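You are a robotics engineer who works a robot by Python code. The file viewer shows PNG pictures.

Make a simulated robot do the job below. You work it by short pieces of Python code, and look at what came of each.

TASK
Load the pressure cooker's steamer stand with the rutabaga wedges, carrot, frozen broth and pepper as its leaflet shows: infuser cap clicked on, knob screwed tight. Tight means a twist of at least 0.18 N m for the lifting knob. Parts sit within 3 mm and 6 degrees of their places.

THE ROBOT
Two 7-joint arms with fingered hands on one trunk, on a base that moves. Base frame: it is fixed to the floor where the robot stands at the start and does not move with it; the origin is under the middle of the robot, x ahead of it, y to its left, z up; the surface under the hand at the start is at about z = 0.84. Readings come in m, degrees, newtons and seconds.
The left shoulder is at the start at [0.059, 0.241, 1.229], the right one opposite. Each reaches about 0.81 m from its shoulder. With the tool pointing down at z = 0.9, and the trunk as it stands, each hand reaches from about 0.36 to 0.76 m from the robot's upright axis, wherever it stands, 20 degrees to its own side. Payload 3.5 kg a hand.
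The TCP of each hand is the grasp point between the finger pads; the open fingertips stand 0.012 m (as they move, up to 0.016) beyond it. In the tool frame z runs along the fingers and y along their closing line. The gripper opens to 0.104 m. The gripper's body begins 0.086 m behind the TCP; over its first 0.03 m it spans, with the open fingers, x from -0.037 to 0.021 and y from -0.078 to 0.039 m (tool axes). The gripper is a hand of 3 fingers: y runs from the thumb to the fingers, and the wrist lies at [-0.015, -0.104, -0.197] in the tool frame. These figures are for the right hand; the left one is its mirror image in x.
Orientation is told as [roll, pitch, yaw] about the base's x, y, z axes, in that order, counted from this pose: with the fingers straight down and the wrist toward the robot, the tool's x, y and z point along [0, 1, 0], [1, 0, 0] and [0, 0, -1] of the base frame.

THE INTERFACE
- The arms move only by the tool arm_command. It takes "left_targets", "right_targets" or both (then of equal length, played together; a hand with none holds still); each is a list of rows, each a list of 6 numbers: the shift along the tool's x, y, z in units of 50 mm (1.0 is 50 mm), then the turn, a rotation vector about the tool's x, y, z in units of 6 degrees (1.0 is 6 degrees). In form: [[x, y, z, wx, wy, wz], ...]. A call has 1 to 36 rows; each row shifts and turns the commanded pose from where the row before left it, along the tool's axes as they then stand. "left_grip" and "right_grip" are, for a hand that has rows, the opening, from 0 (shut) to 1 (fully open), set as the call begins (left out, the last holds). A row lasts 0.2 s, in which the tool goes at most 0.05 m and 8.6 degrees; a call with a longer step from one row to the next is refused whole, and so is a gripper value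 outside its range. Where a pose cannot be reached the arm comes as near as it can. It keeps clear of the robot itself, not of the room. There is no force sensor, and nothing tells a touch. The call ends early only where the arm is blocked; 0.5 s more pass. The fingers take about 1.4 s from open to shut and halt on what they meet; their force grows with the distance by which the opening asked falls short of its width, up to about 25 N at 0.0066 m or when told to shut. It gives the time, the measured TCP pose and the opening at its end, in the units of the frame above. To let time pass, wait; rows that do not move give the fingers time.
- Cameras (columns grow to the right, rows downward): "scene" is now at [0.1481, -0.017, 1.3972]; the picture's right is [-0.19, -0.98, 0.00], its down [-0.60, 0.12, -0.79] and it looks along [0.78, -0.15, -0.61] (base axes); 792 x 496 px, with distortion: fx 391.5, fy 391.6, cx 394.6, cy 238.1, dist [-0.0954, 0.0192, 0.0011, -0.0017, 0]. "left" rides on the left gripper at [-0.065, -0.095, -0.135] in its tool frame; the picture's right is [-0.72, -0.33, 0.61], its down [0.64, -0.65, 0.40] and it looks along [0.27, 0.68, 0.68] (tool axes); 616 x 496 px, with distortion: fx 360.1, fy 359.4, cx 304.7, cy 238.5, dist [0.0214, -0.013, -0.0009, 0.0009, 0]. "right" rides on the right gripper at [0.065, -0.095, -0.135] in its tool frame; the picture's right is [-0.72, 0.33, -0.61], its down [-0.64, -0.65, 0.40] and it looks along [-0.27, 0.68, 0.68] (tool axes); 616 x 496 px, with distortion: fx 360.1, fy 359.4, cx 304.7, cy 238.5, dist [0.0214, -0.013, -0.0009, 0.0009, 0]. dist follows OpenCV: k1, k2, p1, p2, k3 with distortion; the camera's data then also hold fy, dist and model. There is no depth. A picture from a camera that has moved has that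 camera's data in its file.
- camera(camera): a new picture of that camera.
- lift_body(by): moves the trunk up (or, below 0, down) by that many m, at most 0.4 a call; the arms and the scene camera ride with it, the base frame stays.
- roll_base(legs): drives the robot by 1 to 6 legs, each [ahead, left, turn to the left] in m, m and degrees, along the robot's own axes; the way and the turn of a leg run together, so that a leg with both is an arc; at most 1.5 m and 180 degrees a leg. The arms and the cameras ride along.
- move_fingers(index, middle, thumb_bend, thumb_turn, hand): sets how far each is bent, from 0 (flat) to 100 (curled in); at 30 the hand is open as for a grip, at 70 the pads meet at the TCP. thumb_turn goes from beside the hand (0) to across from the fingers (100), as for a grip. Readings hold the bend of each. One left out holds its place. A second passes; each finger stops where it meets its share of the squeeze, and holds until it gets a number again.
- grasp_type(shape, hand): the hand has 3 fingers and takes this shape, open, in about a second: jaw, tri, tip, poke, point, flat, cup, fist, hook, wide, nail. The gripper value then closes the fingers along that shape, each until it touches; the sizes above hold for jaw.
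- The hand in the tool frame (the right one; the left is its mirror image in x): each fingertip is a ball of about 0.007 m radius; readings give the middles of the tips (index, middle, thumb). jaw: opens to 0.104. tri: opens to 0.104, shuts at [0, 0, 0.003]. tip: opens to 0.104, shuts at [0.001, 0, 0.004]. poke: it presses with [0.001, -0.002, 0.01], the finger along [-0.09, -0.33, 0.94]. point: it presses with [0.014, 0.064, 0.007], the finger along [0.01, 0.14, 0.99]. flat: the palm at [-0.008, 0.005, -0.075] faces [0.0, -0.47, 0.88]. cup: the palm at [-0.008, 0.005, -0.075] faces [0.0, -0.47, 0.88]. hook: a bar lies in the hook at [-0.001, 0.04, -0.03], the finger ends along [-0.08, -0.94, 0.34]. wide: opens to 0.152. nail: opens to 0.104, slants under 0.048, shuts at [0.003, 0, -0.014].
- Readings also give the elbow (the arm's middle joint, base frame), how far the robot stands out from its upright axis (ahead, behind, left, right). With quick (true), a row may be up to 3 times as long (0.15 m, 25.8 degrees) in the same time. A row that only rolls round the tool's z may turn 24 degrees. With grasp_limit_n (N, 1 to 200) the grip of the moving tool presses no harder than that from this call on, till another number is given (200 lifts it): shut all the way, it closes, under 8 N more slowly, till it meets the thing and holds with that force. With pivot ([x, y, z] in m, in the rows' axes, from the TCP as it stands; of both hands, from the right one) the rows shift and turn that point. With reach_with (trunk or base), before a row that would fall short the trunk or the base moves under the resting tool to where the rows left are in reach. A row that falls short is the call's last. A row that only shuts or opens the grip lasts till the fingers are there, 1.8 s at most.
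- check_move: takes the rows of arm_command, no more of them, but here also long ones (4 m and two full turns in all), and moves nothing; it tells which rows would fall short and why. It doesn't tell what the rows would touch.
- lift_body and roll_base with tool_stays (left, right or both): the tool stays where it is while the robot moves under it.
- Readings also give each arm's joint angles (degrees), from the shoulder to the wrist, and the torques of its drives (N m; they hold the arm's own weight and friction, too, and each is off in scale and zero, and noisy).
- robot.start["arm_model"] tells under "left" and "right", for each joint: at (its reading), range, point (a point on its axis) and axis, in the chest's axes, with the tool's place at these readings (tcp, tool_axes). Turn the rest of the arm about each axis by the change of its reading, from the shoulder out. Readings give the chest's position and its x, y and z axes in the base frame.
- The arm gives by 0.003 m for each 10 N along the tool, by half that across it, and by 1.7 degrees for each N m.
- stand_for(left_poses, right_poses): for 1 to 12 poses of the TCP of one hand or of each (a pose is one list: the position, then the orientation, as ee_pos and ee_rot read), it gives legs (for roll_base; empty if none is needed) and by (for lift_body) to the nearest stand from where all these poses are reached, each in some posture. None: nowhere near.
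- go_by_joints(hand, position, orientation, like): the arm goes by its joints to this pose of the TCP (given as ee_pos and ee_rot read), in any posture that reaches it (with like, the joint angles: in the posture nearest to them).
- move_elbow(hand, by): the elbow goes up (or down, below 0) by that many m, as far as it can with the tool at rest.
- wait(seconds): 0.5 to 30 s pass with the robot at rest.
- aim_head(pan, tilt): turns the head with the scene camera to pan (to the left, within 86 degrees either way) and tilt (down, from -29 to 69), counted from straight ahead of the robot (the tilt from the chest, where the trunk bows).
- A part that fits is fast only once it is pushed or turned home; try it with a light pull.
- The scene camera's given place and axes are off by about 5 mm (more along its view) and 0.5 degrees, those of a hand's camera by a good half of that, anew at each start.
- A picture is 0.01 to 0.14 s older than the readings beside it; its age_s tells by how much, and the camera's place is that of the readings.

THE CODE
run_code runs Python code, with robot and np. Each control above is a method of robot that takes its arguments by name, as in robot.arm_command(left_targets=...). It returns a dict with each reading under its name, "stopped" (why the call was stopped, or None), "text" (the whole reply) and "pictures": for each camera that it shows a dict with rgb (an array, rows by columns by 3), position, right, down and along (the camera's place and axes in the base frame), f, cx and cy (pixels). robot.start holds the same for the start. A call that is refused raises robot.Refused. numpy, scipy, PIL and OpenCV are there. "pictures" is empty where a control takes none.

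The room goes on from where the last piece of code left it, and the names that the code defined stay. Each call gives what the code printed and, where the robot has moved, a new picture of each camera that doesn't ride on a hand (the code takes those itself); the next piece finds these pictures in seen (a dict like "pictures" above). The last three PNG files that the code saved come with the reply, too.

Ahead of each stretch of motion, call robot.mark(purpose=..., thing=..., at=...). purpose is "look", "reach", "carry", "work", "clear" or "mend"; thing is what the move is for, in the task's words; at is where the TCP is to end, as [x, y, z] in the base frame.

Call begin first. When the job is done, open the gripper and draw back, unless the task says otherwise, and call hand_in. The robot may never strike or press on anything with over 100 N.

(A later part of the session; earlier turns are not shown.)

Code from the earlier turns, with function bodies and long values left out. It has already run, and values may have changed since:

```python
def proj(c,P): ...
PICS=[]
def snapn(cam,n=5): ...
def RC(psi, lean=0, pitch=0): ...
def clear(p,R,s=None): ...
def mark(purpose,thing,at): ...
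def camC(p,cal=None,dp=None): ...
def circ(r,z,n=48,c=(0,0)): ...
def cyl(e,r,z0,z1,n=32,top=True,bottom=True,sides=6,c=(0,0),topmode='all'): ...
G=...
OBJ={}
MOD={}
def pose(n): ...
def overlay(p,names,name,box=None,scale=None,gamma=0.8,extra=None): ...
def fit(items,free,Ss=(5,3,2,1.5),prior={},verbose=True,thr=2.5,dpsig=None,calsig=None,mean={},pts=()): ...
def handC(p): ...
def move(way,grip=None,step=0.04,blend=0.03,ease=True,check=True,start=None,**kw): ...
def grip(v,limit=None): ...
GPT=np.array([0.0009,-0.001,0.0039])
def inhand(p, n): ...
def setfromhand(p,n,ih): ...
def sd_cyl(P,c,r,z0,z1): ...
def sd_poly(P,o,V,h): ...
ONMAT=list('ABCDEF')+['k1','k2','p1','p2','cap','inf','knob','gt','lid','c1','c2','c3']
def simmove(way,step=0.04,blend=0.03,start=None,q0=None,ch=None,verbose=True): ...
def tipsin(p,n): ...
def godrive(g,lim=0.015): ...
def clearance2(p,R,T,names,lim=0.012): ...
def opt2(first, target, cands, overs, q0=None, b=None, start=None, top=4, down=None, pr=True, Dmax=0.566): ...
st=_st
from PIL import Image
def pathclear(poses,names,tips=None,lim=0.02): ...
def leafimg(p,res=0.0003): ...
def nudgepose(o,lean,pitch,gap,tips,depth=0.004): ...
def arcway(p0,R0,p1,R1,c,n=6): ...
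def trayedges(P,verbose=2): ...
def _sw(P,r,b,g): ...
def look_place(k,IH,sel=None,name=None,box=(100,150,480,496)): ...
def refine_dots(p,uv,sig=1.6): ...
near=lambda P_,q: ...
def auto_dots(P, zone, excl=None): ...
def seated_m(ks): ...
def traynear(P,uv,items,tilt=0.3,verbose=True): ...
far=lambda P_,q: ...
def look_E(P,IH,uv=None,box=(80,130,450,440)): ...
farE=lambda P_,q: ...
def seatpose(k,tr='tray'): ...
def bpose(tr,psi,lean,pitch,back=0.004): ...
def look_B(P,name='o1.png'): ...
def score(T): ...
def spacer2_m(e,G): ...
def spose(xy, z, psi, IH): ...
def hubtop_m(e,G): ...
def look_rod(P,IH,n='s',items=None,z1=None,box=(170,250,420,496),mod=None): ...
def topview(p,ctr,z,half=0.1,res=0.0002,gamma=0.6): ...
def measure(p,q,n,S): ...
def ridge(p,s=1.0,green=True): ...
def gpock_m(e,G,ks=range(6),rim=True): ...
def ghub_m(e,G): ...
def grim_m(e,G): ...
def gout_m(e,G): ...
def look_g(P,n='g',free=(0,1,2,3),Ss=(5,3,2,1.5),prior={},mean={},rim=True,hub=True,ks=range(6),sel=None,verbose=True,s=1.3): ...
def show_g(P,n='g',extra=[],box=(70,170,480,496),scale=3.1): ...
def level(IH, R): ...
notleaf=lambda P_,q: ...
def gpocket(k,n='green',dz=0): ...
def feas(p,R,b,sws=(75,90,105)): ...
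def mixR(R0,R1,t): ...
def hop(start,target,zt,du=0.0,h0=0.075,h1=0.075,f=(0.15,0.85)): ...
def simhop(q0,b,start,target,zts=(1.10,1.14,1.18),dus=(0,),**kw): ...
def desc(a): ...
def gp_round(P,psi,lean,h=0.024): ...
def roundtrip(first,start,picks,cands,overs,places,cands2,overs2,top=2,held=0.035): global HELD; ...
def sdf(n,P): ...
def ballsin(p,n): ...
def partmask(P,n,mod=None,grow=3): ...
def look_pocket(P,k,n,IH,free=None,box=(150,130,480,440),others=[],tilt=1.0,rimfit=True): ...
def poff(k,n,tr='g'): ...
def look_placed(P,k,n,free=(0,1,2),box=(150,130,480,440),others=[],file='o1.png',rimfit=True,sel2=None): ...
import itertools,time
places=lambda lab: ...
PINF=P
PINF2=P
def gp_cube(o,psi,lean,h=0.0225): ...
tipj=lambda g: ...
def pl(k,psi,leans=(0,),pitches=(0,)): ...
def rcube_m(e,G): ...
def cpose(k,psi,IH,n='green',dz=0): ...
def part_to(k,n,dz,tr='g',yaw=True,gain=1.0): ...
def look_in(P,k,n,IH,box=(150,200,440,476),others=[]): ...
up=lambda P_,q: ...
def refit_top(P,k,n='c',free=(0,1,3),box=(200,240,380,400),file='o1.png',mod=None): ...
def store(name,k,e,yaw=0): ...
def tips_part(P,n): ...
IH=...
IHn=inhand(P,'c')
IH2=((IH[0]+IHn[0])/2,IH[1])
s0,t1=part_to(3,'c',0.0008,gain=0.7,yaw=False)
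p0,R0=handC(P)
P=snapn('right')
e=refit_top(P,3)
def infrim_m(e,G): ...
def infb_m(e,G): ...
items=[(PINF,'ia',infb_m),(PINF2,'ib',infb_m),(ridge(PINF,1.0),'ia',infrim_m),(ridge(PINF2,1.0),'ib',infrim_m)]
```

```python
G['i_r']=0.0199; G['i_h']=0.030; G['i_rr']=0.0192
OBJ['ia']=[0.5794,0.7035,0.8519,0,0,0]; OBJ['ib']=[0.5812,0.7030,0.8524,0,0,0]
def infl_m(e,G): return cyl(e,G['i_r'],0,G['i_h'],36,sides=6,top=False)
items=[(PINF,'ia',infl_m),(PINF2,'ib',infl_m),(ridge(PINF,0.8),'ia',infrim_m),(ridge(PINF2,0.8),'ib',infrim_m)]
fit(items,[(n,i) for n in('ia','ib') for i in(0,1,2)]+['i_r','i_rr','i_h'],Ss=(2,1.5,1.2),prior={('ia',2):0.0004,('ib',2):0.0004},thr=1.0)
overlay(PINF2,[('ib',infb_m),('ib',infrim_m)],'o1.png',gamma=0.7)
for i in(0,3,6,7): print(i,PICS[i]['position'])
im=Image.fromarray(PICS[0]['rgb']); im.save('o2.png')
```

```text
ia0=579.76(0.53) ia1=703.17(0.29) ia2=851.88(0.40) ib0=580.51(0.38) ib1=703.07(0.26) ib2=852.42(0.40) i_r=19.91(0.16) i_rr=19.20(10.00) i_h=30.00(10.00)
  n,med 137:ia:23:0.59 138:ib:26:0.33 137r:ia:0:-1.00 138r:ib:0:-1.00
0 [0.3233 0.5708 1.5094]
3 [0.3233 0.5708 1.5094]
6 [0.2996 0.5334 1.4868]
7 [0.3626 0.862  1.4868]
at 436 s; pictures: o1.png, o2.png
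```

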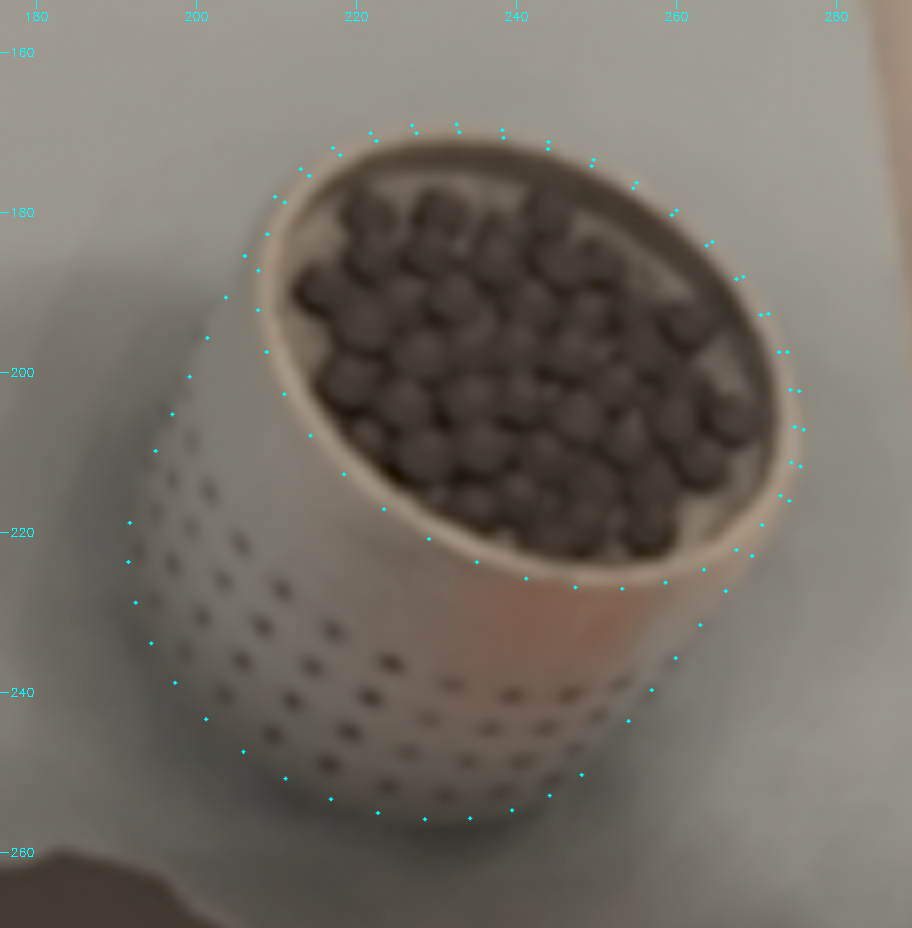

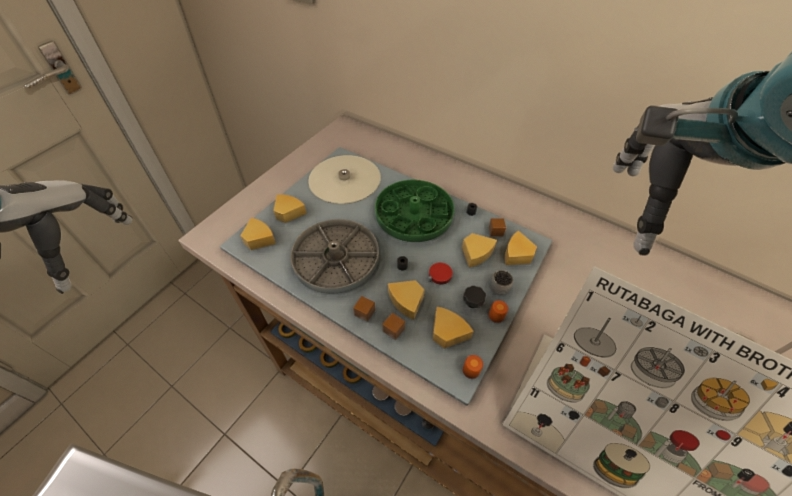

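```python
OBJ['inf']=[0.5800,0.7038,np.nan,0]; OBJ['green'][3]=10.0
for n,k,ee in(('k1',2,(-0.1,-1.5)),('k2',4,(-0.9,0.8)),('c2',1,(-1,-0.6)),('c3',5,(-1,0.8)),('c1',3,(0.4,-0.6))): store(n,k,ee)
CVq=np.array([[-1,-1],[1,-1],[1,1],[-1,1]])*0.0146
def sdf(n,P,_old=sdf):
    if n in('c1','c2','c3'): return sd_poly(P,pose(n),CVq,0.0305)
    if n=='inf': o=pose(n); return sd_cyl(P,o,0.020,0,o[2]+0.030)
    return _old(n,P)
NB=['rod','ghub','grim','gwalls','c2','c3']
tipt=lambda g:[[0.0005,g/2+0.0066,0.004],[-0.0087,-0.003,-0.048],[0,-g/2-0.0075,0.003]]
def jawtips(d,op):  # jaw round a cylinder of diameter d, opened by op each side
    r=d/2; yf=np.sqrt((r+0.0066)**2-0.0085**2); yt=r+0.0073; m=(yf-yt)/2
    return [[0.006,yf-m+op,0.004],[-0.011,yf-m+op,0.004],[0,-yt-m-op,0.003]],np.array([-0.002,-m,0.0035])
o=gpocket(0)
for nm,d,h in(('inf',0.0398,0.024),('cap',0.0454,0.029)):
  for psi in(-45,-35,-25,45,55,65,75):
    for lean in(-10,0,10):
        T,gp=jawtips(d,0.004); R=RC(psi,lean); p=o[:3]+[0,0,h]-R@gp
        a=clearance2(p,R,T,NB,lim=0.03)[:2]; p2=o[:3]+[0,0,h]-R@GPT; b=clearance2(p2,R,tipt(d+0.008),NB,lim=0.03)[:2]
        print(nm,psi,lean,'jaw',a,'tip',b,np.round(clear(p,R),3))
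```

```text
inf -45 -10 jaw [(-5.2, 'thumb', 'c2'), (1.7, 'index', 'grim')] tip [(-5.1, 'thumb', 'c2'), (4.7, 'thumb', 'gwalls')] [0.096 0.135]
inf -45 0 jaw [(-5.6, 'thumb', 'c2'), (2.5, 'index', 'grim')] tip [(-5.7, 'thumb', 'c2'), (4.6, 'thumb', 'gwalls')] [0.073 0.14 ]
inf -45 10 jaw [(-5.9, 'thumb', 'c2'), (3.6, 'index', 'grim')] tip [(-6.3, 'thumb', 'c2'), (4.4, 'thumb', 'gwalls')] [0.048 0.146]
inf -35 -10 jaw [(-7.4, 'thumb', 'c2'), (0.3, 'index', 'grim')] tip [(-4.8, 'thumb', 'c2'), (2.8, 'index', 'grim')] [0.082 0.132]
inf -35 0 jaw [(-6.4, 'thumb', 'c2'), (1.3, 'index', 'grim')] tip [(-3.6, 'thumb', 'c2'), (2.8, 'index', 'grim')] [0.063 0.136]
inf -35 10 jaw [(-5.2, 'thumb', 'c2'), (2.5, 'index', 'grim')] tip [(-2.4, 'thumb', 'c2'), (2.8, 'index', 'grim')] [0.043 0.141]
inf -25 -10 jaw [(-2.4, 'thumb', 'c2'), (-0.5, 'index', 'grim')] tip [(0.6, 'thumb', 'c2'), (1.5, 'index', 'grim')] [0.07 0.13]
inf -25 0 jaw [(-1.0, 'thumb', 'c2'), (0.7, 'index', 'grim')] tip [(1.5, 'index', 'grim'), (2.0, 'thumb', 'c2')] [0.056 0.133]
inf -25 10 jaw [(0.3, 'thumb', 'c2'), (1.9, 'index', 'grim')] tip [(1.5, 'index', 'grim'), (3.0, 'thumb', 'rod')] [0.041 0.136]
inf 45 -10 jaw [(-3.4, 'thumb', 'rod'), (2.0, 'middle', 'grim')] tip [(0.1, 'thumb', 'rod'), (1.5, 'index', 'grim')] [0.044 0.148]
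inf 45 0 jaw [(0.5, 'middle', 'grim'), (2.7, 'thumb', 'c3')] tip [(0.0, 'thumb', 'c3'), (1.5, 'index', 'grim')] [0.065 0.143]
inf 45 10 jaw [(-1.0, 'middle', 'grim'), (1.3, 'thumb', 'c3')] tip [(-1.4, 'thumb', 'c3'), (1.5, 'index', 'grim')] [0.086 0.138]
inf 55 -10 jaw [(-2.0, 'thumb', 'c3'), (2.2, 'thumb', 'rod')] tip [(-4.1, 'thumb', 'c3'), (2.8, 'index', 'grim')] [0.052 0.155]
inf 55 0 jaw [(-3.2, 'thumb', 'c3'), (0.9, 'middle', 'grim')] tip [(-5.3, 'thumb', 'c3'), (2.8, 'index', 'grim')] [0.074 0.149]
inf 55 10 jaw [(-4.4, 'thumb', 'c3'), (-0.4, 'middle', 'grim')] tip [(-6.3, 'thumb', 'c3'), (2.9, 'index', 'grim')] [0.095 0.142]
inf 65 -10 jaw [(-7.3, 'thumb', 'c3'), (3.2, 'middle', 'grim')] tip [(-5.6, 'thumb', 'c3'), (4.8, 'thumb', 'gwalls')] [0.065 0.157]
inf 65 0 jaw [(-6.9, 'thumb', 'c3'), (1.9, 'middle', 'grim')] tip [(-5.1, 'thumb', 'c3'), (4.7, 'thumb', 'gwalls')] [0.084 0.155]
inf 65 10 jaw [(-6.4, 'thumb', 'c3'), (0.8, 'middle', 'grim')] tip [(-4.7, 'thumb', 'c3'), (4.6, 'thumb', 'gwalls')] [0.107 0.13 ]
inf 75 -10 jaw [(-5.6, 'thumb', 'c3'), (3.8, 'index', 'gwalls')] tip [(-3.1, 'thumb', 'c3'), (5.7, 'thumb', 'gwalls')] [0.076 0.157]
inf 75 0 jaw [(-4.7, 'thumb', 'c3'), (3.6, 'middle', 'grim')] tip [(-2.3, 'thumb', 'c3'), (5.6, 'thumb', 'gwalls')] [0.096 0.144]
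inf 75 10 jaw [(-3.9, 'thumb', 'c3'), (2.7, 'middle', 'grim')] tip [(-1.6, 'thumb', 'c3'), (5.5, 'thumb', 'gwalls')] [0.121 0.11 ]
cap -45 -10 jaw [(-4.9, 'thumb', 'c2'), (4.6, 'index', 'grim')] tip [(-4.6, 'thumb', 'c2'), (7.3, 'index', 'grim')] [0.098 0.135]
cap -45 0 jaw [(-4.8, 'thumb', 'c2'), (5.8, 'index', 'grim')] tip [(-4.7, 'thumb', 'c2'), (7.3, 'index', 'grim')] [0.074 0.14 ]
cap -45 10 jaw [(-4.7, 'thumb', 'c2'), (7.1, 'index', 'grim')] tip [(-5.0, 'thumb', 'c2'), (7.3, 'index', 'grim')] [0.049 0.146]
cap -35 -10 jaw [(-5.7, 'thumb', 'c2'), (4.0, 'index', 'grim')] tip [(-3.3, 'thumb', 'c2'), (6.1, 'index', 'grim')] [0.084 0.132]
cap -35 0 jaw [(-5.6, 'thumb', 'c2'), (5.3, 'index', 'grim')] tip [(-2.7, 'thumb', 'c2'), (6.1, 'index', 'grim')] [0.065 0.136]
cap -35 10 jaw [(-5.5, 'thumb', 'c2'), (6.6, 'index', 'grim')] tip [(-2.6, 'thumb', 'c2'), (6.1, 'index', 'grim')] [0.044 0.14 ]
cap -25 -10 jaw [(-1.0, 'thumb', 'c2'), (3.9, 'index', 'grim')] tip [(2.0, 'thumb', 'c2'), (5.6, 'index', 'grim')] [0.072 0.13 ]
cap -25 0 jaw [(-0.2, 'thumb', 'c2'), (5.2, 'index', 'grim')] tip [(2.7, 'thumb', 'c2'), (5.6, 'index', 'grim')] [0.058 0.133]
cap -25 10 jaw [(0.1, 'thumb', 'c2'), (5.3, 'middle', 'grim')] tip [(3.0, 'thumb', 'c2'), (3.7, 'thumb', 'rod')] [0.042 0.136]
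cap 45 -10 jaw [(-1.4, 'thumb', 'rod'), (4.0, 'thumb', 'c3')] tip [(1.3, 'thumb', 'c3'), (2.0, 'thumb', 'rod')] [0.045 0.148]
cap 45 0 jaw [(3.5, 'thumb', 'c3'), (5.2, 'middle', 'grim')] tip [(0.9, 'thumb', 'c3'), (5.7, 'index', 'grim')] [0.065 0.143]
cap 45 10 jaw [(2.8, 'thumb', 'c3'), (3.6, 'middle', 'grim')] tip [(0.1, 'thumb', 'c3'), (5.7, 'index', 'grim')] [0.086 0.138]
cap 55 -10 jaw [(-1.9, 'thumb', 'c3'), (4.2, 'thumb', 'rod')] tip [(-4.2, 'thumb', 'c3'), (6.1, 'index', 'grim')] [0.052 0.155]
cap 55 0 jaw [(-2.3, 'thumb', 'c3'), (5.2, 'middle', 'grim')] tip [(-4.3, 'thumb', 'c3'), (6.1, 'index', 'grim')] [0.074 0.149]
cap 55 10 jaw [(-2.8, 'thumb', 'c3'), (3.7, 'middle', 'grim')] tip [(-4.7, 'thumb', 'c3'), (6.2, 'index', 'grim')] [0.095 0.142]
cap 65 -10 jaw [(-6.1, 'thumb', 'c3'), (7.1, 'middle', 'grim')] tip [(-4.4, 'thumb', 'c3'), (7.3, 'index', 'grim')] [0.064 0.157]
cap 65 0 jaw [(-6.1, 'thumb', 'c3'), (5.6, 'middle', 'grim')] tip [(-4.4, 'thumb', 'c3'), (7.4, 'index', 'grim')] [0.083 0.155]
cap 65 10 jaw [(-6.0, 'thumb', 'c3'), (4.1, 'middle', 'grim')] tip [(-4.4, 'thumb', 'c3'), (7.4, 'index', 'grim')] [0.107 0.13 ]
cap 75 -10 jaw [(-4.7, 'thumb', 'c3'), (8.0, 'middle', 'grim')] tip [(-2.3, 'thumb', 'c3'), (9.4, 'index', 'grim')] [0.075 0.157]
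cap 75 0 jaw [(-4.1, 'thumb', 'c3'), (6.5, 'middle', 'grim')] tip [(-2.0, 'thumb', 'c3'), (9.5, 'index', 'grim')] [0.096 0.144]
cap 75 10 jaw [(-3.6, 'thumb', 'c3'), (5.1, 'middle', 'grim')] tip [(-1.7, 'thumb', 'c3'), (9.5, 'index', 'grim')] [0.121 0.11 ]
at 436 s; pictures: none, as the robot has not moved
```

```python
def search(d,h,shape,psis,leans,pitches,op=0.003,top=6):
    out=[]
    for psi in psis:
        for lean in leans:
            for pt in pitches:
                R=RC(psi,lean,pt)
                if shape=='jaw': T,gp=jawtips(d,op)
                else: T,gp=tipt(d+2*op),GPT
                p=gpocket(0)[:3]+[0,0,h]-R@gp; a=clearance2(p,R,T,NB,lim=0.03); out.append((a[0][0],psi,lean,pt,a[:4]))
    out.sort(key=lambda x:-x[0])
    for x in out[:top]: print(shape,x)
t0=time.time()
for d,h in((0.0398,0.025),(0.0454,0.028)):
    for sh in('jaw','tip'):
        search(d,h,sh,range(34,50,2),(0,5,10,15),(0,),top=3); search(d,h,sh,range(-28,-12,2),(-15,-10,-5,0),(0,),top=2)
    print()
print(time.time()-t0)
```

```text
jaw (1.7, 46, 0, 0, [(1.7, 'middle', 'grim'), (2.4, 'thumb', 'c3'), (5.5, 'index', 'gwalls'), (5.7, 'middle', 'gwalls')])
jaw (1.6, 42, 0, 0, [(1.6, 'middle', 'grim'), (4.7, 'thumb', 'c3'), (5.1, 'index', 'grim'), (5.5, 'index', 'gwalls')])
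jaw (1.6, 44, 0, 0, [(1.6, 'middle', 'grim'), (3.6, 'thumb', 'c3'), (5.5, 'index', 'grim'), (5.5, 'index', 'gwalls')])
jaw (1.7, -20, 0, 0, [(1.7, 'index', 'grim'), (2.2, 'thumb', 'c2'), (5.0, 'middle', 'grim'), (5.5, 'index', 'gwalls')])
jaw (1.7, -18, 0, 0, [(1.7, 'index', 'grim'), (3.4, 'thumb', 'c2'), (4.6, 'middle', 'grim'), (5.5, 'index', 'gwalls')])
tip (2.4, 40, 0, 0, [(2.4, 'index', 'grim'), (3.1, 'thumb', 'c3'), (6.2, 'thumb', 'gwalls'), (6.4, 'index', 'gwalls')])
tip (2.4, 40, 5, 0, [(2.4, 'index', 'grim'), (2.4, 'thumb', 'c3'), (6.2, 'thumb', 'gwalls'), (6.4, 'index', 'gwalls')])
tip (2.3, 38, 0, 0, [(2.3, 'index', 'grim'), (4.3, 'thumb', 'c3'), (6.2, 'thumb', 'gwalls'), (6.4, 'index', 'gwalls')])
tip (2.7, -24, 0, 0, [(2.7, 'index', 'grim'), (2.9, 'thumb', 'c2'), (6.2, 'thumb', 'gwalls'), (6.4, 'index', 'gwalls')])
tip (2.5, -22, -10, 0, [(2.5, 'index', 'grim'), (2.6, 'thumb', 'c2'), (6.4, 'index', 'gwalls'), (6.4, 'thumb', 'gwalls')])

jaw (4.2, 38, 0, 0, [(4.2, 'middle', 'grim'), (5.2, 'index', 'grim'), (5.4, 'thumb', 'rod'), (6.9, 'thumb', 'ghub')])
jaw (4.2, 40, 0, 0, [(4.2, 'middle', 'grim'), (5.5, 'index', 'grim'), (6.4, 'thumb', 'c3'), (6.6, 'thumb', 'rod')])
jaw (4.2, 42, 0, 0, [(4.2, 'middle', 'grim'), (5.2, 'thumb', 'c3'), (5.7, 'index', 'grim'), (7.8, 'thumb', 'rod')])
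jaw (4.2, -16, 0, 0, [(4.2, 'index', 'grim'), (5.0, 'thumb', 'c2'), (5.2, 'middle', 'grim'), (8.8, 'thumb', 'ghub')])
jaw (4.2, -14, 0, 0, [(4.2, 'index', 'grim'), (5.0, 'middle', 'grim'), (6.2, 'thumb', 'c2'), (7.6, 'thumb', 'ghub')])
tip (4.6, 34, 0, 0, [(4.6, 'index', 'grim'), (6.4, 'thumb', 'rod'), (7.1, 'thumb', 'c3'), (7.6, 'thumb', 'ghub')])
tip (4.6, 34, 5, 0, [(4.6, 'index', 'grim'), (6.7, 'thumb', 'c3'), (8.6, 'thumb', 'ghub'), (10.0, 'thumb', 'gwalls')])
tip (4.6, 34, 10, 0, [(4.6, 'index', 'grim'), (6.1, 'thumb', 'c3'), (9.5, 'thumb', 'ghub'), (9.9, 'thumb', 'gwalls')])
tip (4.6, -20, -10, 0, [(4.6, 'index', 'grim'), (4.7, 'thumb', 'c2'), (10.2, 'thumb', 'gwalls'), (10.4, 'index', 'gwalls')])
tip (4.6, -20, -5, 0, [(4.6, 'index', 'grim'), (5.1, 'thumb', 'c2'), (10.2, 'thumb', 'gwalls'), (10.3, 'thumb', 'ghub')])

2.496178150177002
at 436 s; pictures: none, as the robot has not moved
```

```python
def gp_jaw(o,psi,d,h,lean=0,pitch=0):
    R=RC(psi,lean,pitch); return np.array(o[:3])+[0,0,h]-R@jawtips(d,0)[1],R
search(0.0398,0.025,'jaw',range(-20,-11,1),(-3,0,3),(-4,-2,0),top=6)
p0,R0=handC(P); first=[(p0+[0,0,0.02],R0),(p0+[0,0,0.10],R0)]
print(pathclear([(p0,R0)]+first,['rod','ghub','grim','k1','k2','c1']))
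for psi in(-30,-17,-5): print(psi,clearance2(*gp_jaw(pose('inf'),psi,0.0398,0.025),jawtips(0.0398,0.008)[0],['knob','cap'],lim=0.04),clear(*gp_jaw(pose('inf'),psi,0.0398,0.025)))
cands=[(u,v,h) for u in(-0.02,0.015) for v in(0.6,0.7,0.8) for h in(10,20,30)]
cands2=[(0.02,v,h) for v in(0.3,0.38,0.46) for h in(15,25,35)]
res=roundtrip(first,(p0,R0),[('inf',gp_jaw(pose('inf'),-17,0.0398,0.025))],cands,[(1.18,None,0),(1.18,20,0)],lambda _:[(-17,gp_jaw(gpocket(0),-17,0.0398,0.025))],cands2,[(1.18,None,0)],held=0.04)
```

```text
jaw (3.9, -17, 3, -4, [(3.9, 'index', 'grim'), (4.1, 'thumb', 'c2'), (4.4, 'thumb', 'gwalls'), (5.5, 'middle', 'grim')])
jaw (3.9, -16, 3, -4, [(3.9, 'index', 'grim'), (4.4, 'thumb', 'gwalls'), (4.7, 'thumb', 'c2'), (5.3, 'middle', 'grim')])
jaw (3.9, -15, 3, -4, [(3.9, 'index', 'grim'), (4.4, 'thumb', 'gwalls'), (5.0, 'thumb', 'rod'), (5.2, 'middle', 'grim')])
jaw (3.9, -14, 3, -4, [(3.9, 'index', 'grim'), (4.2, 'thumb', 'rod'), (4.4, 'thumb', 'gwalls'), (5.0, 'middle', 'grim')])
jaw (3.5, -18, 3, -4, [(3.5, 'thumb', 'c2'), (4.0, 'index', 'grim'), (4.4, 'thumb', 'gwalls'), (5.7, 'middle', 'grim')])
jaw (3.5, -17, 0, -4, [(3.5, 'index', 'grim'), (3.7, 'thumb', 'c2'), (4.3, 'thumb', 'gwalls'), (5.9, 'middle', 'grim')])
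[(3.8, ('thumb', 'c1')), (4.8, ('index', 'c1')), (4.9, ('middle', 'k1')), (6.1, ('middle', 'c1')), (9.4, ('thumb', 'k2')), (12.2, ('index', 'grim'))]
-30 [(3.1, 'thumb', 'knob')] (np.float64(0.086), np.float64(0.265))
-17 [(2.8, 'thumb', 'knob')] (np.float64(0.063), np.float64(0.262))
-5 [(6.1, 'thumb', 'knob')] (np.float64(0.041), np.float64(0.261))
pick inf 1.03 g [-0.02, 0.8, 10] over (1.18, 20, 0) m 43 leaf 0.041 wall 0.215 rod 0.140 q2 45 dq 12 [  65.   20. -101.   61.   32.  -58.   97.]
     place -17 1.17 g [0.02, 0.3, 25] over (1.18, None, 0) m 29 leaf 0.041 wall 0.131 rod 0.136 q2 41 dq 7 [ 71.  32. -96.  60.  42. -61.  91.]
at 436 s; pictures: none, as the robot has not moved
```

```python
HELD=[0.03]; tg=gp_jaw(pose('inf'),-3,0.0398,0.0245,2,-3)
print(clearance2(*tg,jawtips(0.0398,0.0055)[0],['knob','cap'],lim=0.04),clear(*tg))
o=opt2(first,tg,[(u,v,h) for u in(-0.02,0.015) for v in(0.66,0.74,0.82) for h in(10,18,26)],[(1.18,20,0)],start=(p0,R0),top=8)
```

```text
[(7.0, 'thumb', 'knob')] (np.float64(0.031), np.float64(0.263))
0.56 g [-0.02  0.82 10.  ] over (1.18, 20, 0) m 43 leaf 0.023 wall 0.215 rod 0.138 err 0.0000 q2 47 dq 11 q [ 62.  30. -98.  69.  23. -47.  90.]
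0.52 g [-0.02  0.66 10.  ] over (1.18, 20, 0) m 22 leaf 0.023 wall 0.215 rod 0.203 err 0.0000 q2 38 dq 14 q [  64.   -0. -105.   41.   33.  -47.   91.]
0.49 g [-0.02  0.74 10.  ] over (1.18, 20, 0) m 39 leaf 0.021 wall 0.215 rod 0.158 err 0.0000 q2 40 dq 13 q [  64.   16. -102.   60.   27.  -49.   93.]
0.44 g [-0.02  0.82 18.  ] over (1.18, 20, 0) m 38 leaf 0.020 wall 0.215 rod 0.138 err 0.0000 q2 59 dq 11 q [ 60.  42. -97.  80.  20. -50.  97.]
0.37 g [ 0.015  0.82  10.   ] over (1.18, 20, 0) m 38 leaf 0.018 wall 0.215 rod 0.151 err 0.0000 q2 50 dq 12 q [ 60.  34. -99.  80.  19. -52.  95.]
0.30 g [-0.02  0.82 26.  ] over (1.18, 20, 0) m 30 leaf 0.017 wall 0.214 rod 0.138 err 0.0000 q2 73 dq 10 q [ 57.  53. -98.  88.  16. -52. 105.]
0.28 g [-0.02  0.74 18.  ] over (1.18, 20, 0) m 43 leaf 0.015 wall 0.215 rod 0.141 err 0.0000 q2 48 dq 12 q [  62.   29. -100.   72.   23.  -54.   99.]
0.28 g [-0.02  0.66 18.  ] over (1.18, 20, 0) m 37 leaf 0.015 wall 0.215 rod 0.156 err 0.0000 q2 41 dq 13 q [  64.   14. -102.   58.   28.  -55.   99.]
at 436 s; pictures: none, as the robot has not moved
```

```python
for psi in(-8,-48):
    tg=gp_jaw(pose('inf'),psi,0.0398,0.0245,2,-3)
    print(psi,clearance2(*tg,jawtips(0.0398,0.005)[0],['knob','cap'],lim=0.04),clear(*tg))
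    o=opt2(first,tg,[(u,v,h) for u in(-0.02,0.015) for v in(0.66,0.74,0.82,0.9) for h in(0,10,18)],[(1.18,20,0),(1.18,0,0)],start=(p0,R0),top=5)
```

```text
-8 [(5.3, 'thumb', 'knob')] (np.float64(0.041), np.float64(0.264))
1.04 g [-0.02  0.9   0.  ] over (1.18, 20, 0) m 43 leaf 0.041 wall 0.215 rod 0.135 err 0.0000 q2 42 dq 11 q [ 63.  23. -99.  58.  29. -40.  81.]
1.02 g [-0.02  0.9   0.  ] over (1.18, 0, 0) m 43 leaf 0.041 wall 0.215 rod 0.135 err 0.0000 q2 42 dq 12 q [  64.   23. -100.   58.   29.  -39.   82.]
1.02 g [0.015 0.9   0.   ] over (1.18, 20, 0) m 43 leaf 0.037 wall 0.215 rod 0.143 err 0.0000 q2 45 dq 12 q [ 62.  29. -98.  71.  23. -46.  87.]
1.02 g [-0.02  0.82  0.  ] over (1.18, 20, 0) m 34 leaf 0.039 wall 0.215 rod 0.167 err 0.0000 q2 38 dq 13 q [  64.   12. -102.   52.   30.  -43.   86.]
1.02 g [-0.02  0.9  10.  ] over (1.18, 20, 0) m 43 leaf 0.037 wall 0.214 rod 0.135 err 0.0000 q2 57 dq 11 q [ 60.  39. -96.  73.  22. -45.  91.]
-48 [(9.1, 'thumb', 'knob')] (np.float64(0.118), np.float64(0.275))
0.97 g [-0.02  0.9  10.  ] over (1.18, 20, 0) m 29 leaf 0.046 wall 0.214 rod 0.134 err 0.0000 q2 57 dq 10 q [ 62.  25. -97.  60.  32. -71. 118.]
0.97 g [-0.02  0.9  10.  ] over (1.18, 0, 0) m 29 leaf 0.046 wall 0.211 rod 0.134 err 0.0000 q2 54 dq 11 q [ 63.  25. -98.  60.  33. -71. 118.]
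0.96 g [0.015 0.9   0.   ] over (1.18, 20, 0) m 29 leaf 0.046 wall 0.215 rod 0.143 err 0.0000 q2 45 dq 12 q [  63.   14. -100.   57.   31.  -71.  116.]
0.96 g [0.015 0.9   0.   ] over (1.18, 0, 0) m 29 leaf 0.046 wall 0.215 rod 0.143 err 0.0000 q2 45 dq 13 q [  64.   14. -100.   57.   32.  -71.  116.]
0.96 g [-0.02  0.82 10.  ] over (1.18, 20, 0) m 26 leaf 0.046 wall 0.215 rod 0.138 err 0.0000 q2 46 dq 11 q [ 63.  12. -99.  48.  35. -73. 118.]
at 436 s; pictures: none, as the robot has not moved
```

```python
tg=gp_jaw(pose('inf'),-6,0.0398,0.0245,2,-3)
T=opt2(first,tg,[(-0.02,0.84,5)],[(1.18,20,0)],start=(p0,R0))[0]; assert T['s']>0.7
move(T['way'],step=0.035,blend=0.03,start=(p0,R0))
mark('reach','infuser with pepper',tg[0])
godrive(T['g'])
way=[(tg[0]+[0,0,0.12],tg[1]),(tg[0]+[0,0,0.035],tg[1])]
s=simmove(way+[tg]); assert s['m']>15 and s['leaf']>0.02 and s['err']<0.002
move(way,grip=0.48,step=0.04,blend=0.04)
P=snapn('right')
OBJ['c']=list(pose('inf'))+[0,0]; MOD['c']=infb_m
def look_inf(P,n='c',free=(0,1,2),Ss=(4,2.5,1.5),prior={},sel=None,extra=[],body=True):
    pr={(n,0):0.003,(n,1):0.003,(n,2):0.0006,(n,4):1,(n,5):1}; pr.update(prior)
    fit([(ridge(P,0.8,green=False),n,infrim_m)]+([(P,n,infl_m,sel)] if body else []),[(n,i) for i in free]+extra,Ss=Ss,prior=pr,thr=1.5)
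G['i_rr']=0.0191
look_inf(P,Ss=(7,4,2.5,1.5)); ballsin(P,'c')
overlay(P,[('c',infb_m),('c',infrim_m),'knob','cap'],'o1.png',gamma=0.7);
```

```text
0.88 g [-0.02  0.84  5.  ] over (1.18, 20, 0) m 43 leaf 0.032 wall 0.215 rod 0.140 err 0.0000 q2 43 dq 12 q [ 63.  24. -99.  63.  26. -45.  88.]
rows 13 err mm [-2.  -3.5  0.5] (reading [-2.  -3.8 -0.5] ) deg [ 0.02  0.41 -0.07] gap 0.0372 elbow [ 0.475 -0.105  1.379] q [95.8, 40.7, -92.6, 88.4, 71.1, -59.3, 38.5]
sweep clearance leaf, wall, rod [0.052 0.265 0.14 ]
base [-0.026  0.846  5.5  ]
sim q [  64.   24. -101.   62.   27.  -43.   88.] err 0.0000 margin 46 (j3) leaf 0.034 wall 0.263 q2max 40 dq 10 elb [0.29 0.54 1.22]
rows 8 err mm [-1.  -1.1 -2.1] (reading [-0.1  1.  -3.3] ) deg [-0.26 -0.07 -0.07] gap 0.0479 elbow [0.291 0.521 1.237] q [66.8, 27.3, -100.1, 68.8, 28.9, -47.8, 86.8]
c0=580.68(0.32) c1=701.44(0.20) c2=851.13(0.49)
  n,med 169r:c:27:0.36 169:c:19:1.28
  index,middle,thumb s,y,h [[8.6, 28.8, 59.3], [-7.6, 28.3, 59.1], [2.7, -35.8, 55.8]]  pinch point [ 4.  -3.9 57.3]
at 445 s; pictures: scene, o1.png
```

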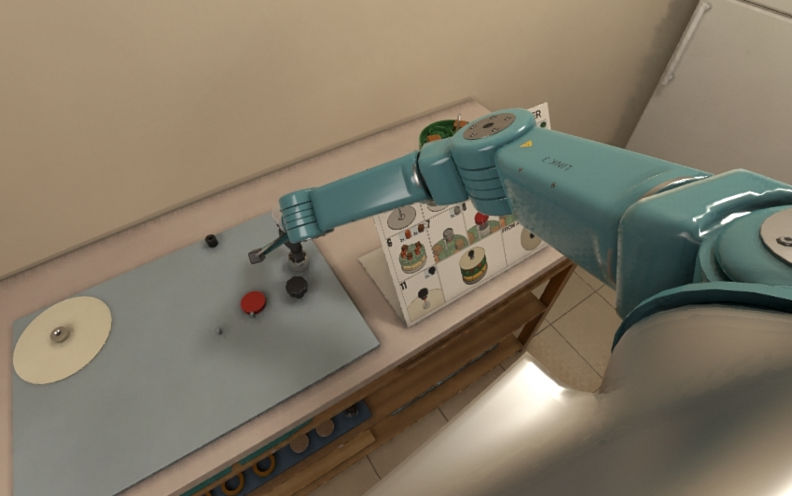

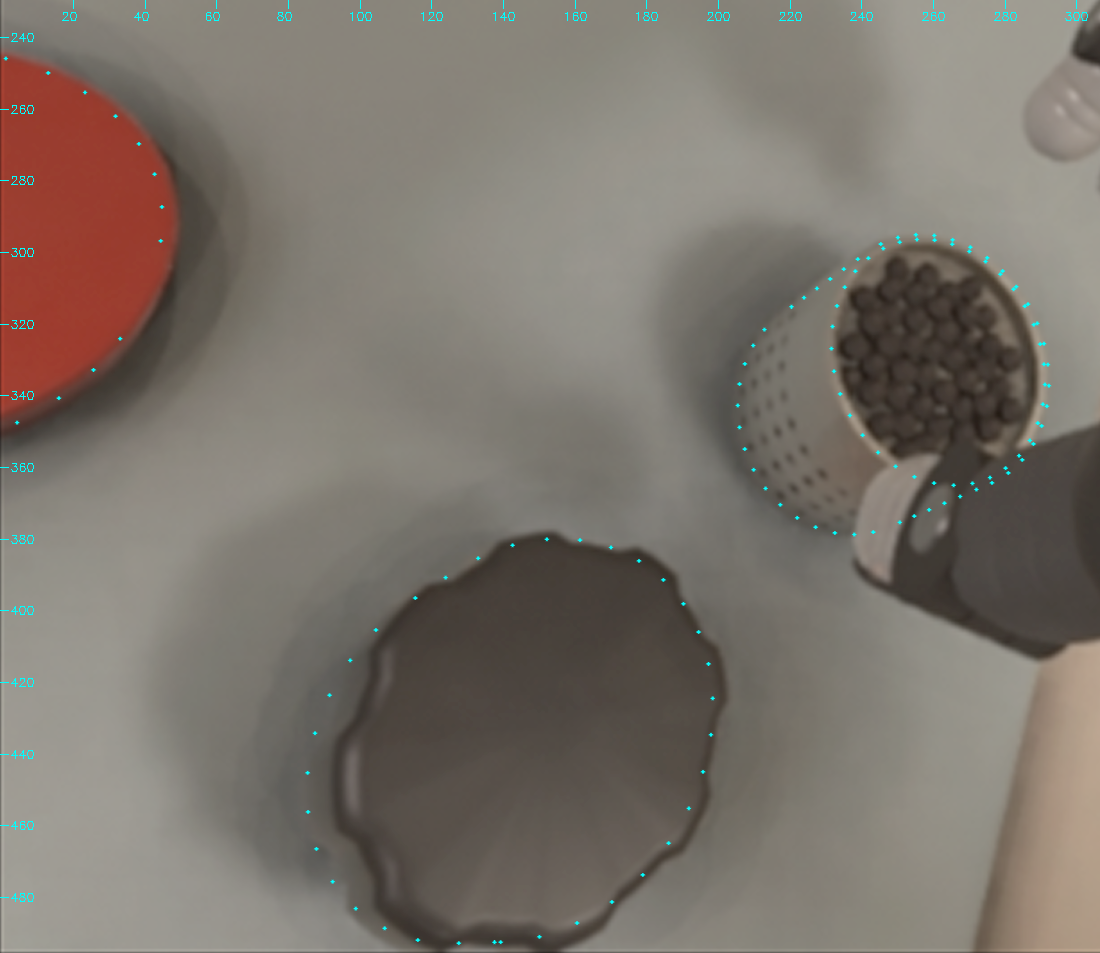

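```python
PK=P
p0,R0=handC(P); c=pose('c'); tg=gp_jaw(np.r_[c[:2],0.8513],-6,0.0398,0.0245,2,-3); print((tg[0]-p0)*1000)
move([(np.r_[tg[0][:2],p0[2]-0.012],tg[1]),tg],step=0.012,blend=0.005,start=(p0,R0))
P=snapn('right'); look_inf(P,Ss=(6,4,2.5,1.5)); ballsin(P,'c')
overlay(P,[('c',infb_m),('c',infrim_m),'knob'],'o1.png',gamma=0.7);
```

```text
[  1.7064  -1.2689 -33.0245]
rows 4 err mm [-1.1  0.2  3.3] (reading [1.6 0.5 1.5] ) deg [ 0.25 -0.25  0.08] gap 0.0479 elbow [0.286 0.537 1.221] q [63.2, 24.3, -99.5, 61.3, 26.7, -43.0, 87.2]
c0=580.28(0.32) c1=701.58(0.21) c2=851.06(0.45)
  n,med 170r:c:25:0.42 170:c:13:0.35
  index,middle,thumb s,y,h [[7.5, 29.9, 29.7], [-8.7, 29.4, 29.4], [1.6, -34.7, 26.1]]  pinch point [ 2.9 -2.8 27.6]
at 446 s; pictures: scene, o1.png
```

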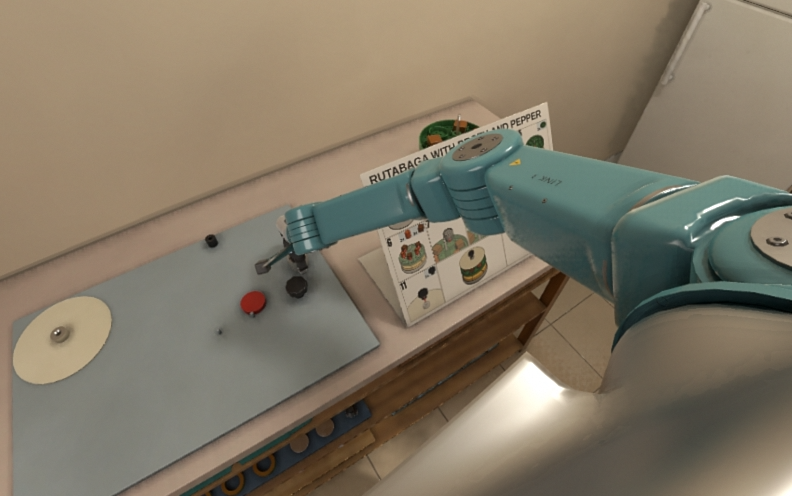

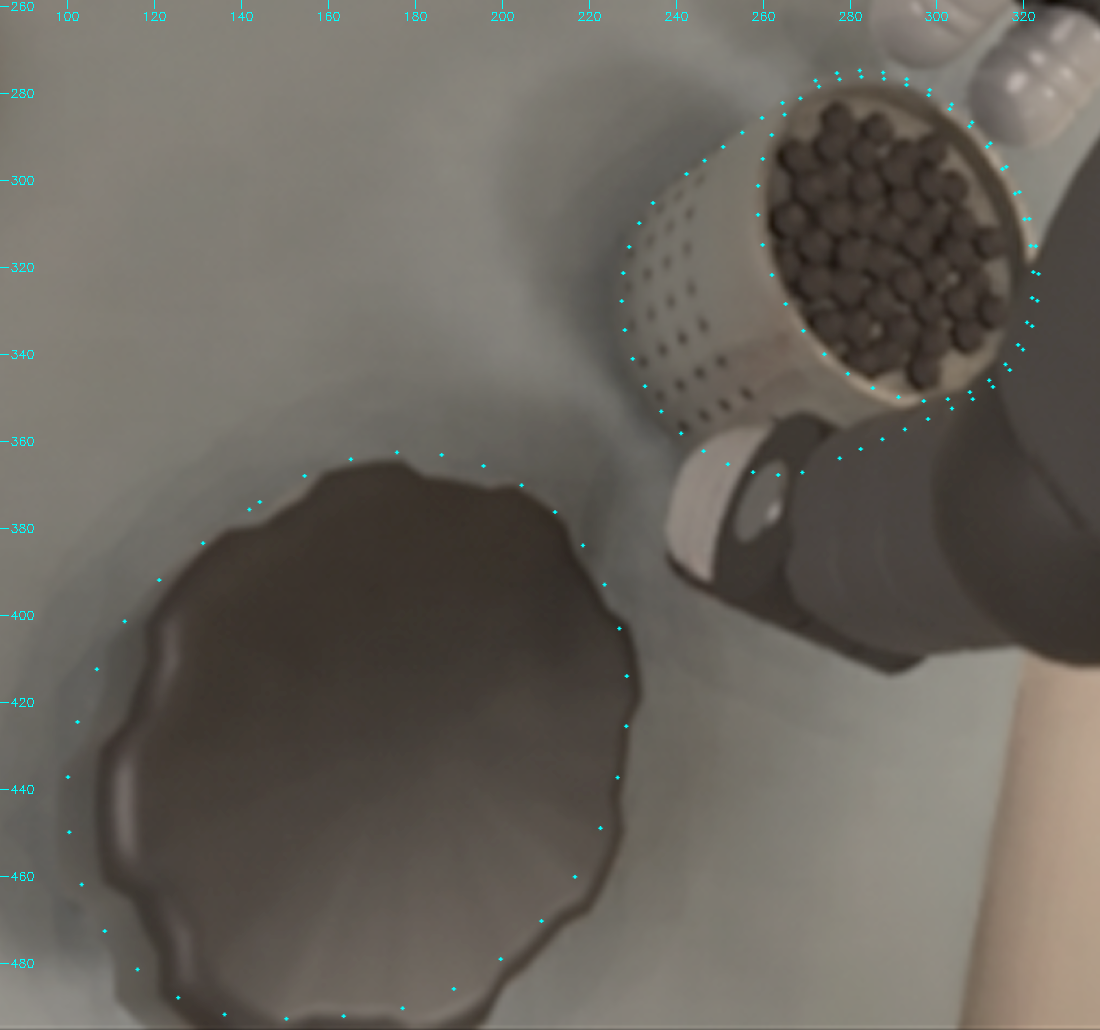

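```python
p0,R0=handC(P); c=pose('c'); tg=gp_jaw(c,-6,0.0398,0.0245,2,-3); print((tg[0]-p0)*1000)
move([(tg[0],R0)],step=0.012,ease=False,start=(p0,R0))
P=snapn('right'); look_inf(P,Ss=(5,3,2,1.5)); ballsin(P,'c')
```

```text
[ 0.754  -0.0559 -3.5276]
rows 1 err mm [-0.3 -0.8 -1.8] (reading [ 1.5  0.8 -2.1] ) deg [-0.05  0.04 -0.09] gap 0.0479 elbow [0.285 0.537 1.218] q [62.7, 23.8, -99.4, 60.2, 26.4, -42.4, 87.2]
c0=580.53(0.35) c1=700.88(0.22) c2=850.97(0.49)
  n,med 171r:c:19:0.34 171:c:14:0.42
  index,middle,thumb s,y,h [[7.3, 30.1, 24.5], [-8.9, 29.6, 24.2], [1.4, -34.5, 20.9]]  pinch point [ 2.7 -2.6 22.4]
at 447 s; pictures: scene
```

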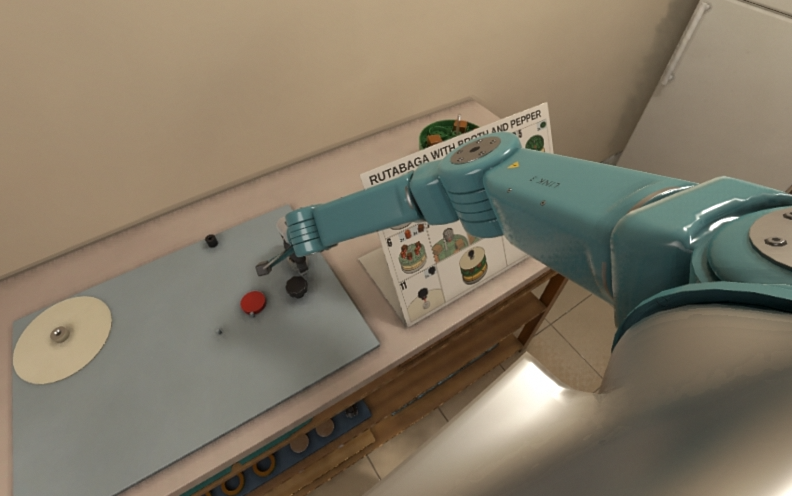

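```python
grip(0,12); P=snapn('right'); look_inf(P,free=(0,1,2,4,5),Ss=(5,3,2,1.5),prior={('c',2):0.0003}); ballsin(P,'c'); IH=inhand(P,'c')
overlay(P,[('c',infb_m),('c',infrim_m)],'o1.png',box=(200,230,380,400),gamma=0.7)
HELD=[0.04]; p0,R0=handC(P); first=[(p0+[0,0,0.03],R0),(p0+[0,0,0.10],R0)]
for psi in(-19,-16,-13):
    tg=spose(gpocket(0)[:2],gpocket(0)[2],psi,IH); print(psi,clearance2(*tg,st['right_fingertips'],NB,lim=0.03)[:5])
```

```text
gap 0.0327 bend [57.0, 58.0, 57.0, 100.0] tips [[0.0054, 0.0238, 0.0044], [-0.0109, 0.023, 0.0044], [-0.0004, -0.0251, 0.0031]]
c0=581.88(0.36) c1=700.16(0.25) c2=850.99(0.30) c4=-1.10(0.45) c5=0.68(0.51)
  n,med 172r:c:12:0.28 172:c:16:0.36
  index,middle,thumb s,y,h [[7.6, 20.9, 23.6], [-8.7, 20.2, 23.0], [1.8, -27.9, 22.0]]  pinch point [ 3.1 -3.8 22.6]
-19 [(2.0, 'thumb', 'gwalls'), (3.5, 'thumb', 'c2'), (3.6, 'middle', 'gwalls'), (4.6, 'index', 'gwalls'), (5.7, 'index', 'grim')]
-16 [(2.0, 'thumb', 'gwalls'), (3.6, 'middle', 'gwalls'), (4.5, 'thumb', 'rod'), (4.6, 'index', 'gwalls'), (5.3, 'thumb', 'c2')]
-13 [(2.0, 'thumb', 'gwalls'), (2.2, 'thumb', 'rod'), (3.6, 'middle', 'gwalls'), (3.7, 'thumb', 'ghub'), (4.6, 'index', 'gwalls')]
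at 448 s; pictures: scene, o1.png
```

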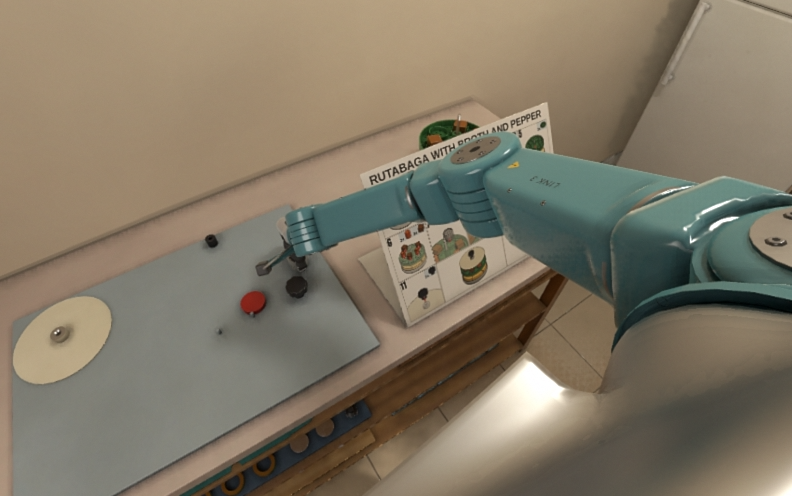

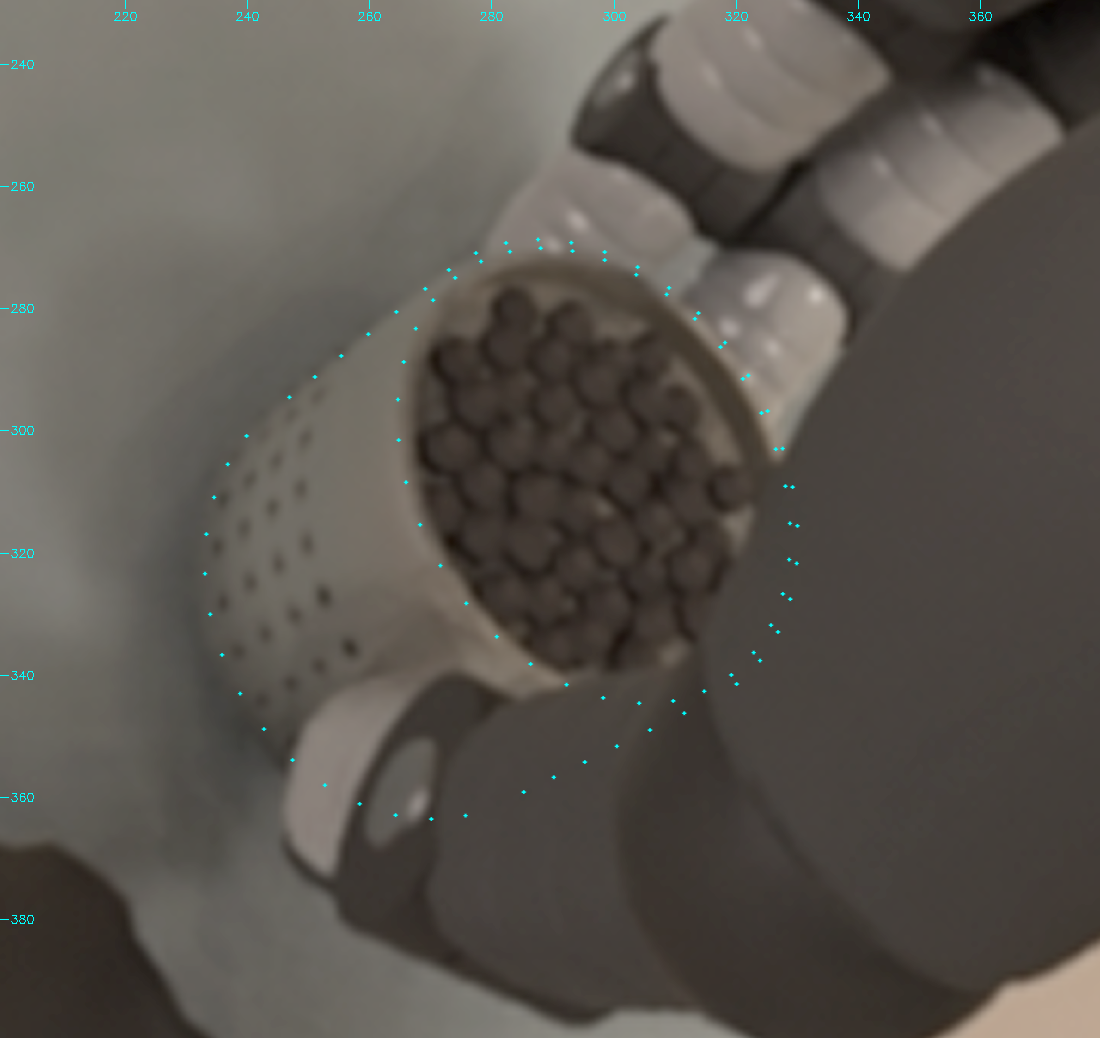

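```python
PH=P; IHcam=IH
tg=spose(gpocket(0)[:2],gpocket(0)[2],-17,IH)
o=opt2(first,tg,[(0.02,v,h) for v in(0.3,0.38,0.46) for h in(15,25)],[(1.18,None,0)],start=(p0,R0),top=6); T=o[0]; assert T['s']>0.7
mark('carry','infuser with pepper',tg[0]); ONMAT.remove('inf')
move(T['way'],step=0.028,blend=0.03,start=(p0,R0))
S1=snapn('scene',8)
assert st['right_finger_gap']>0.03
godrive(T['g'])
P=snapn('right'); S2=snapn('scene',8); setfromhand(P,'c',IH)
overlay(P,[('c',infb_m),('c',infrim_m)],'o1.png',box=(200,230,380,400),gamma=0.7)
q=proj(camC(S2),pose('c')[:3][None])[0]; print(q)
overlay(S2,[('c',infb_m)],'o2.png',box=(int(q[0])-45,max(0,int(q[1])-65),int(q[0])+45,int(q[1])+25),scale=11,gamma=0.7);
```

```text
0.93 g [ 0.02  0.38 25.  ] over (1.18, None, 0) m 35 leaf 0.030 wall 0.137 rod 0.135 err 0.0000 q2 57 dq 7 q [ 69.  47. -97.  74.  33. -56.  99.]
0.89 g [ 0.02  0.3  25.  ] over (1.18, None, 0) m 31 leaf 0.029 wall 0.137 rod 0.136 err 0.0000 q2 44 dq 7 q [ 70.  35. -96.  66.  34. -60.  99.]
0.68 g [ 0.02  0.38 15.  ] over (1.18, None, 0) m 38 leaf 0.022 wall 0.137 rod 0.136 err 0.0000 q2 39 dq 7 q [ 70.  30. -96.  59.  36. -52.  89.]
0.68 g [ 0.02  0.46 15.  ] over (1.18, None, 0) m 43 leaf 0.022 wall 0.137 rod 0.136 err 0.0000 q2 50 dq 7 q [ 70.  41. -96.  63.  37. -47.  86.]
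0.60 g [ 0.02  0.3  15.  ] over (1.18, None, 0) m 36 leaf 0.020 wall 0.137 rod 0.136 err 0.0000 q2 33 dq 7 q [ 70.  16. -96.  46.  38. -54.  89.]
0.32 g [ 0.02  0.46 25.  ] over (1.18, None, 0) m 40 leaf 0.013 wall 0.137 rod 0.133 err 0.0000 q2 68 dq 7 q [ 68.  58. -98.  77.  33. -48.  96.]
rows 15 err mm [ 2.2  0.2 -1.7] (reading [ 4.8 -0.2 -3. ] ) deg [0.17 0.16 0.02] gap 0.0322 elbow [0.241 0.393 1.36 ] q [91.3, 56.1, -88.0, 90.2, 50.6, -79.2, 80.3]
sweep clearance leaf, wall, rod [0.075 0.132 0.133]
base [ 0.016  0.368 23.9  ]
[378.5183 103.7144]
at 455 s; pictures: scene, o1.png, o2.png
```

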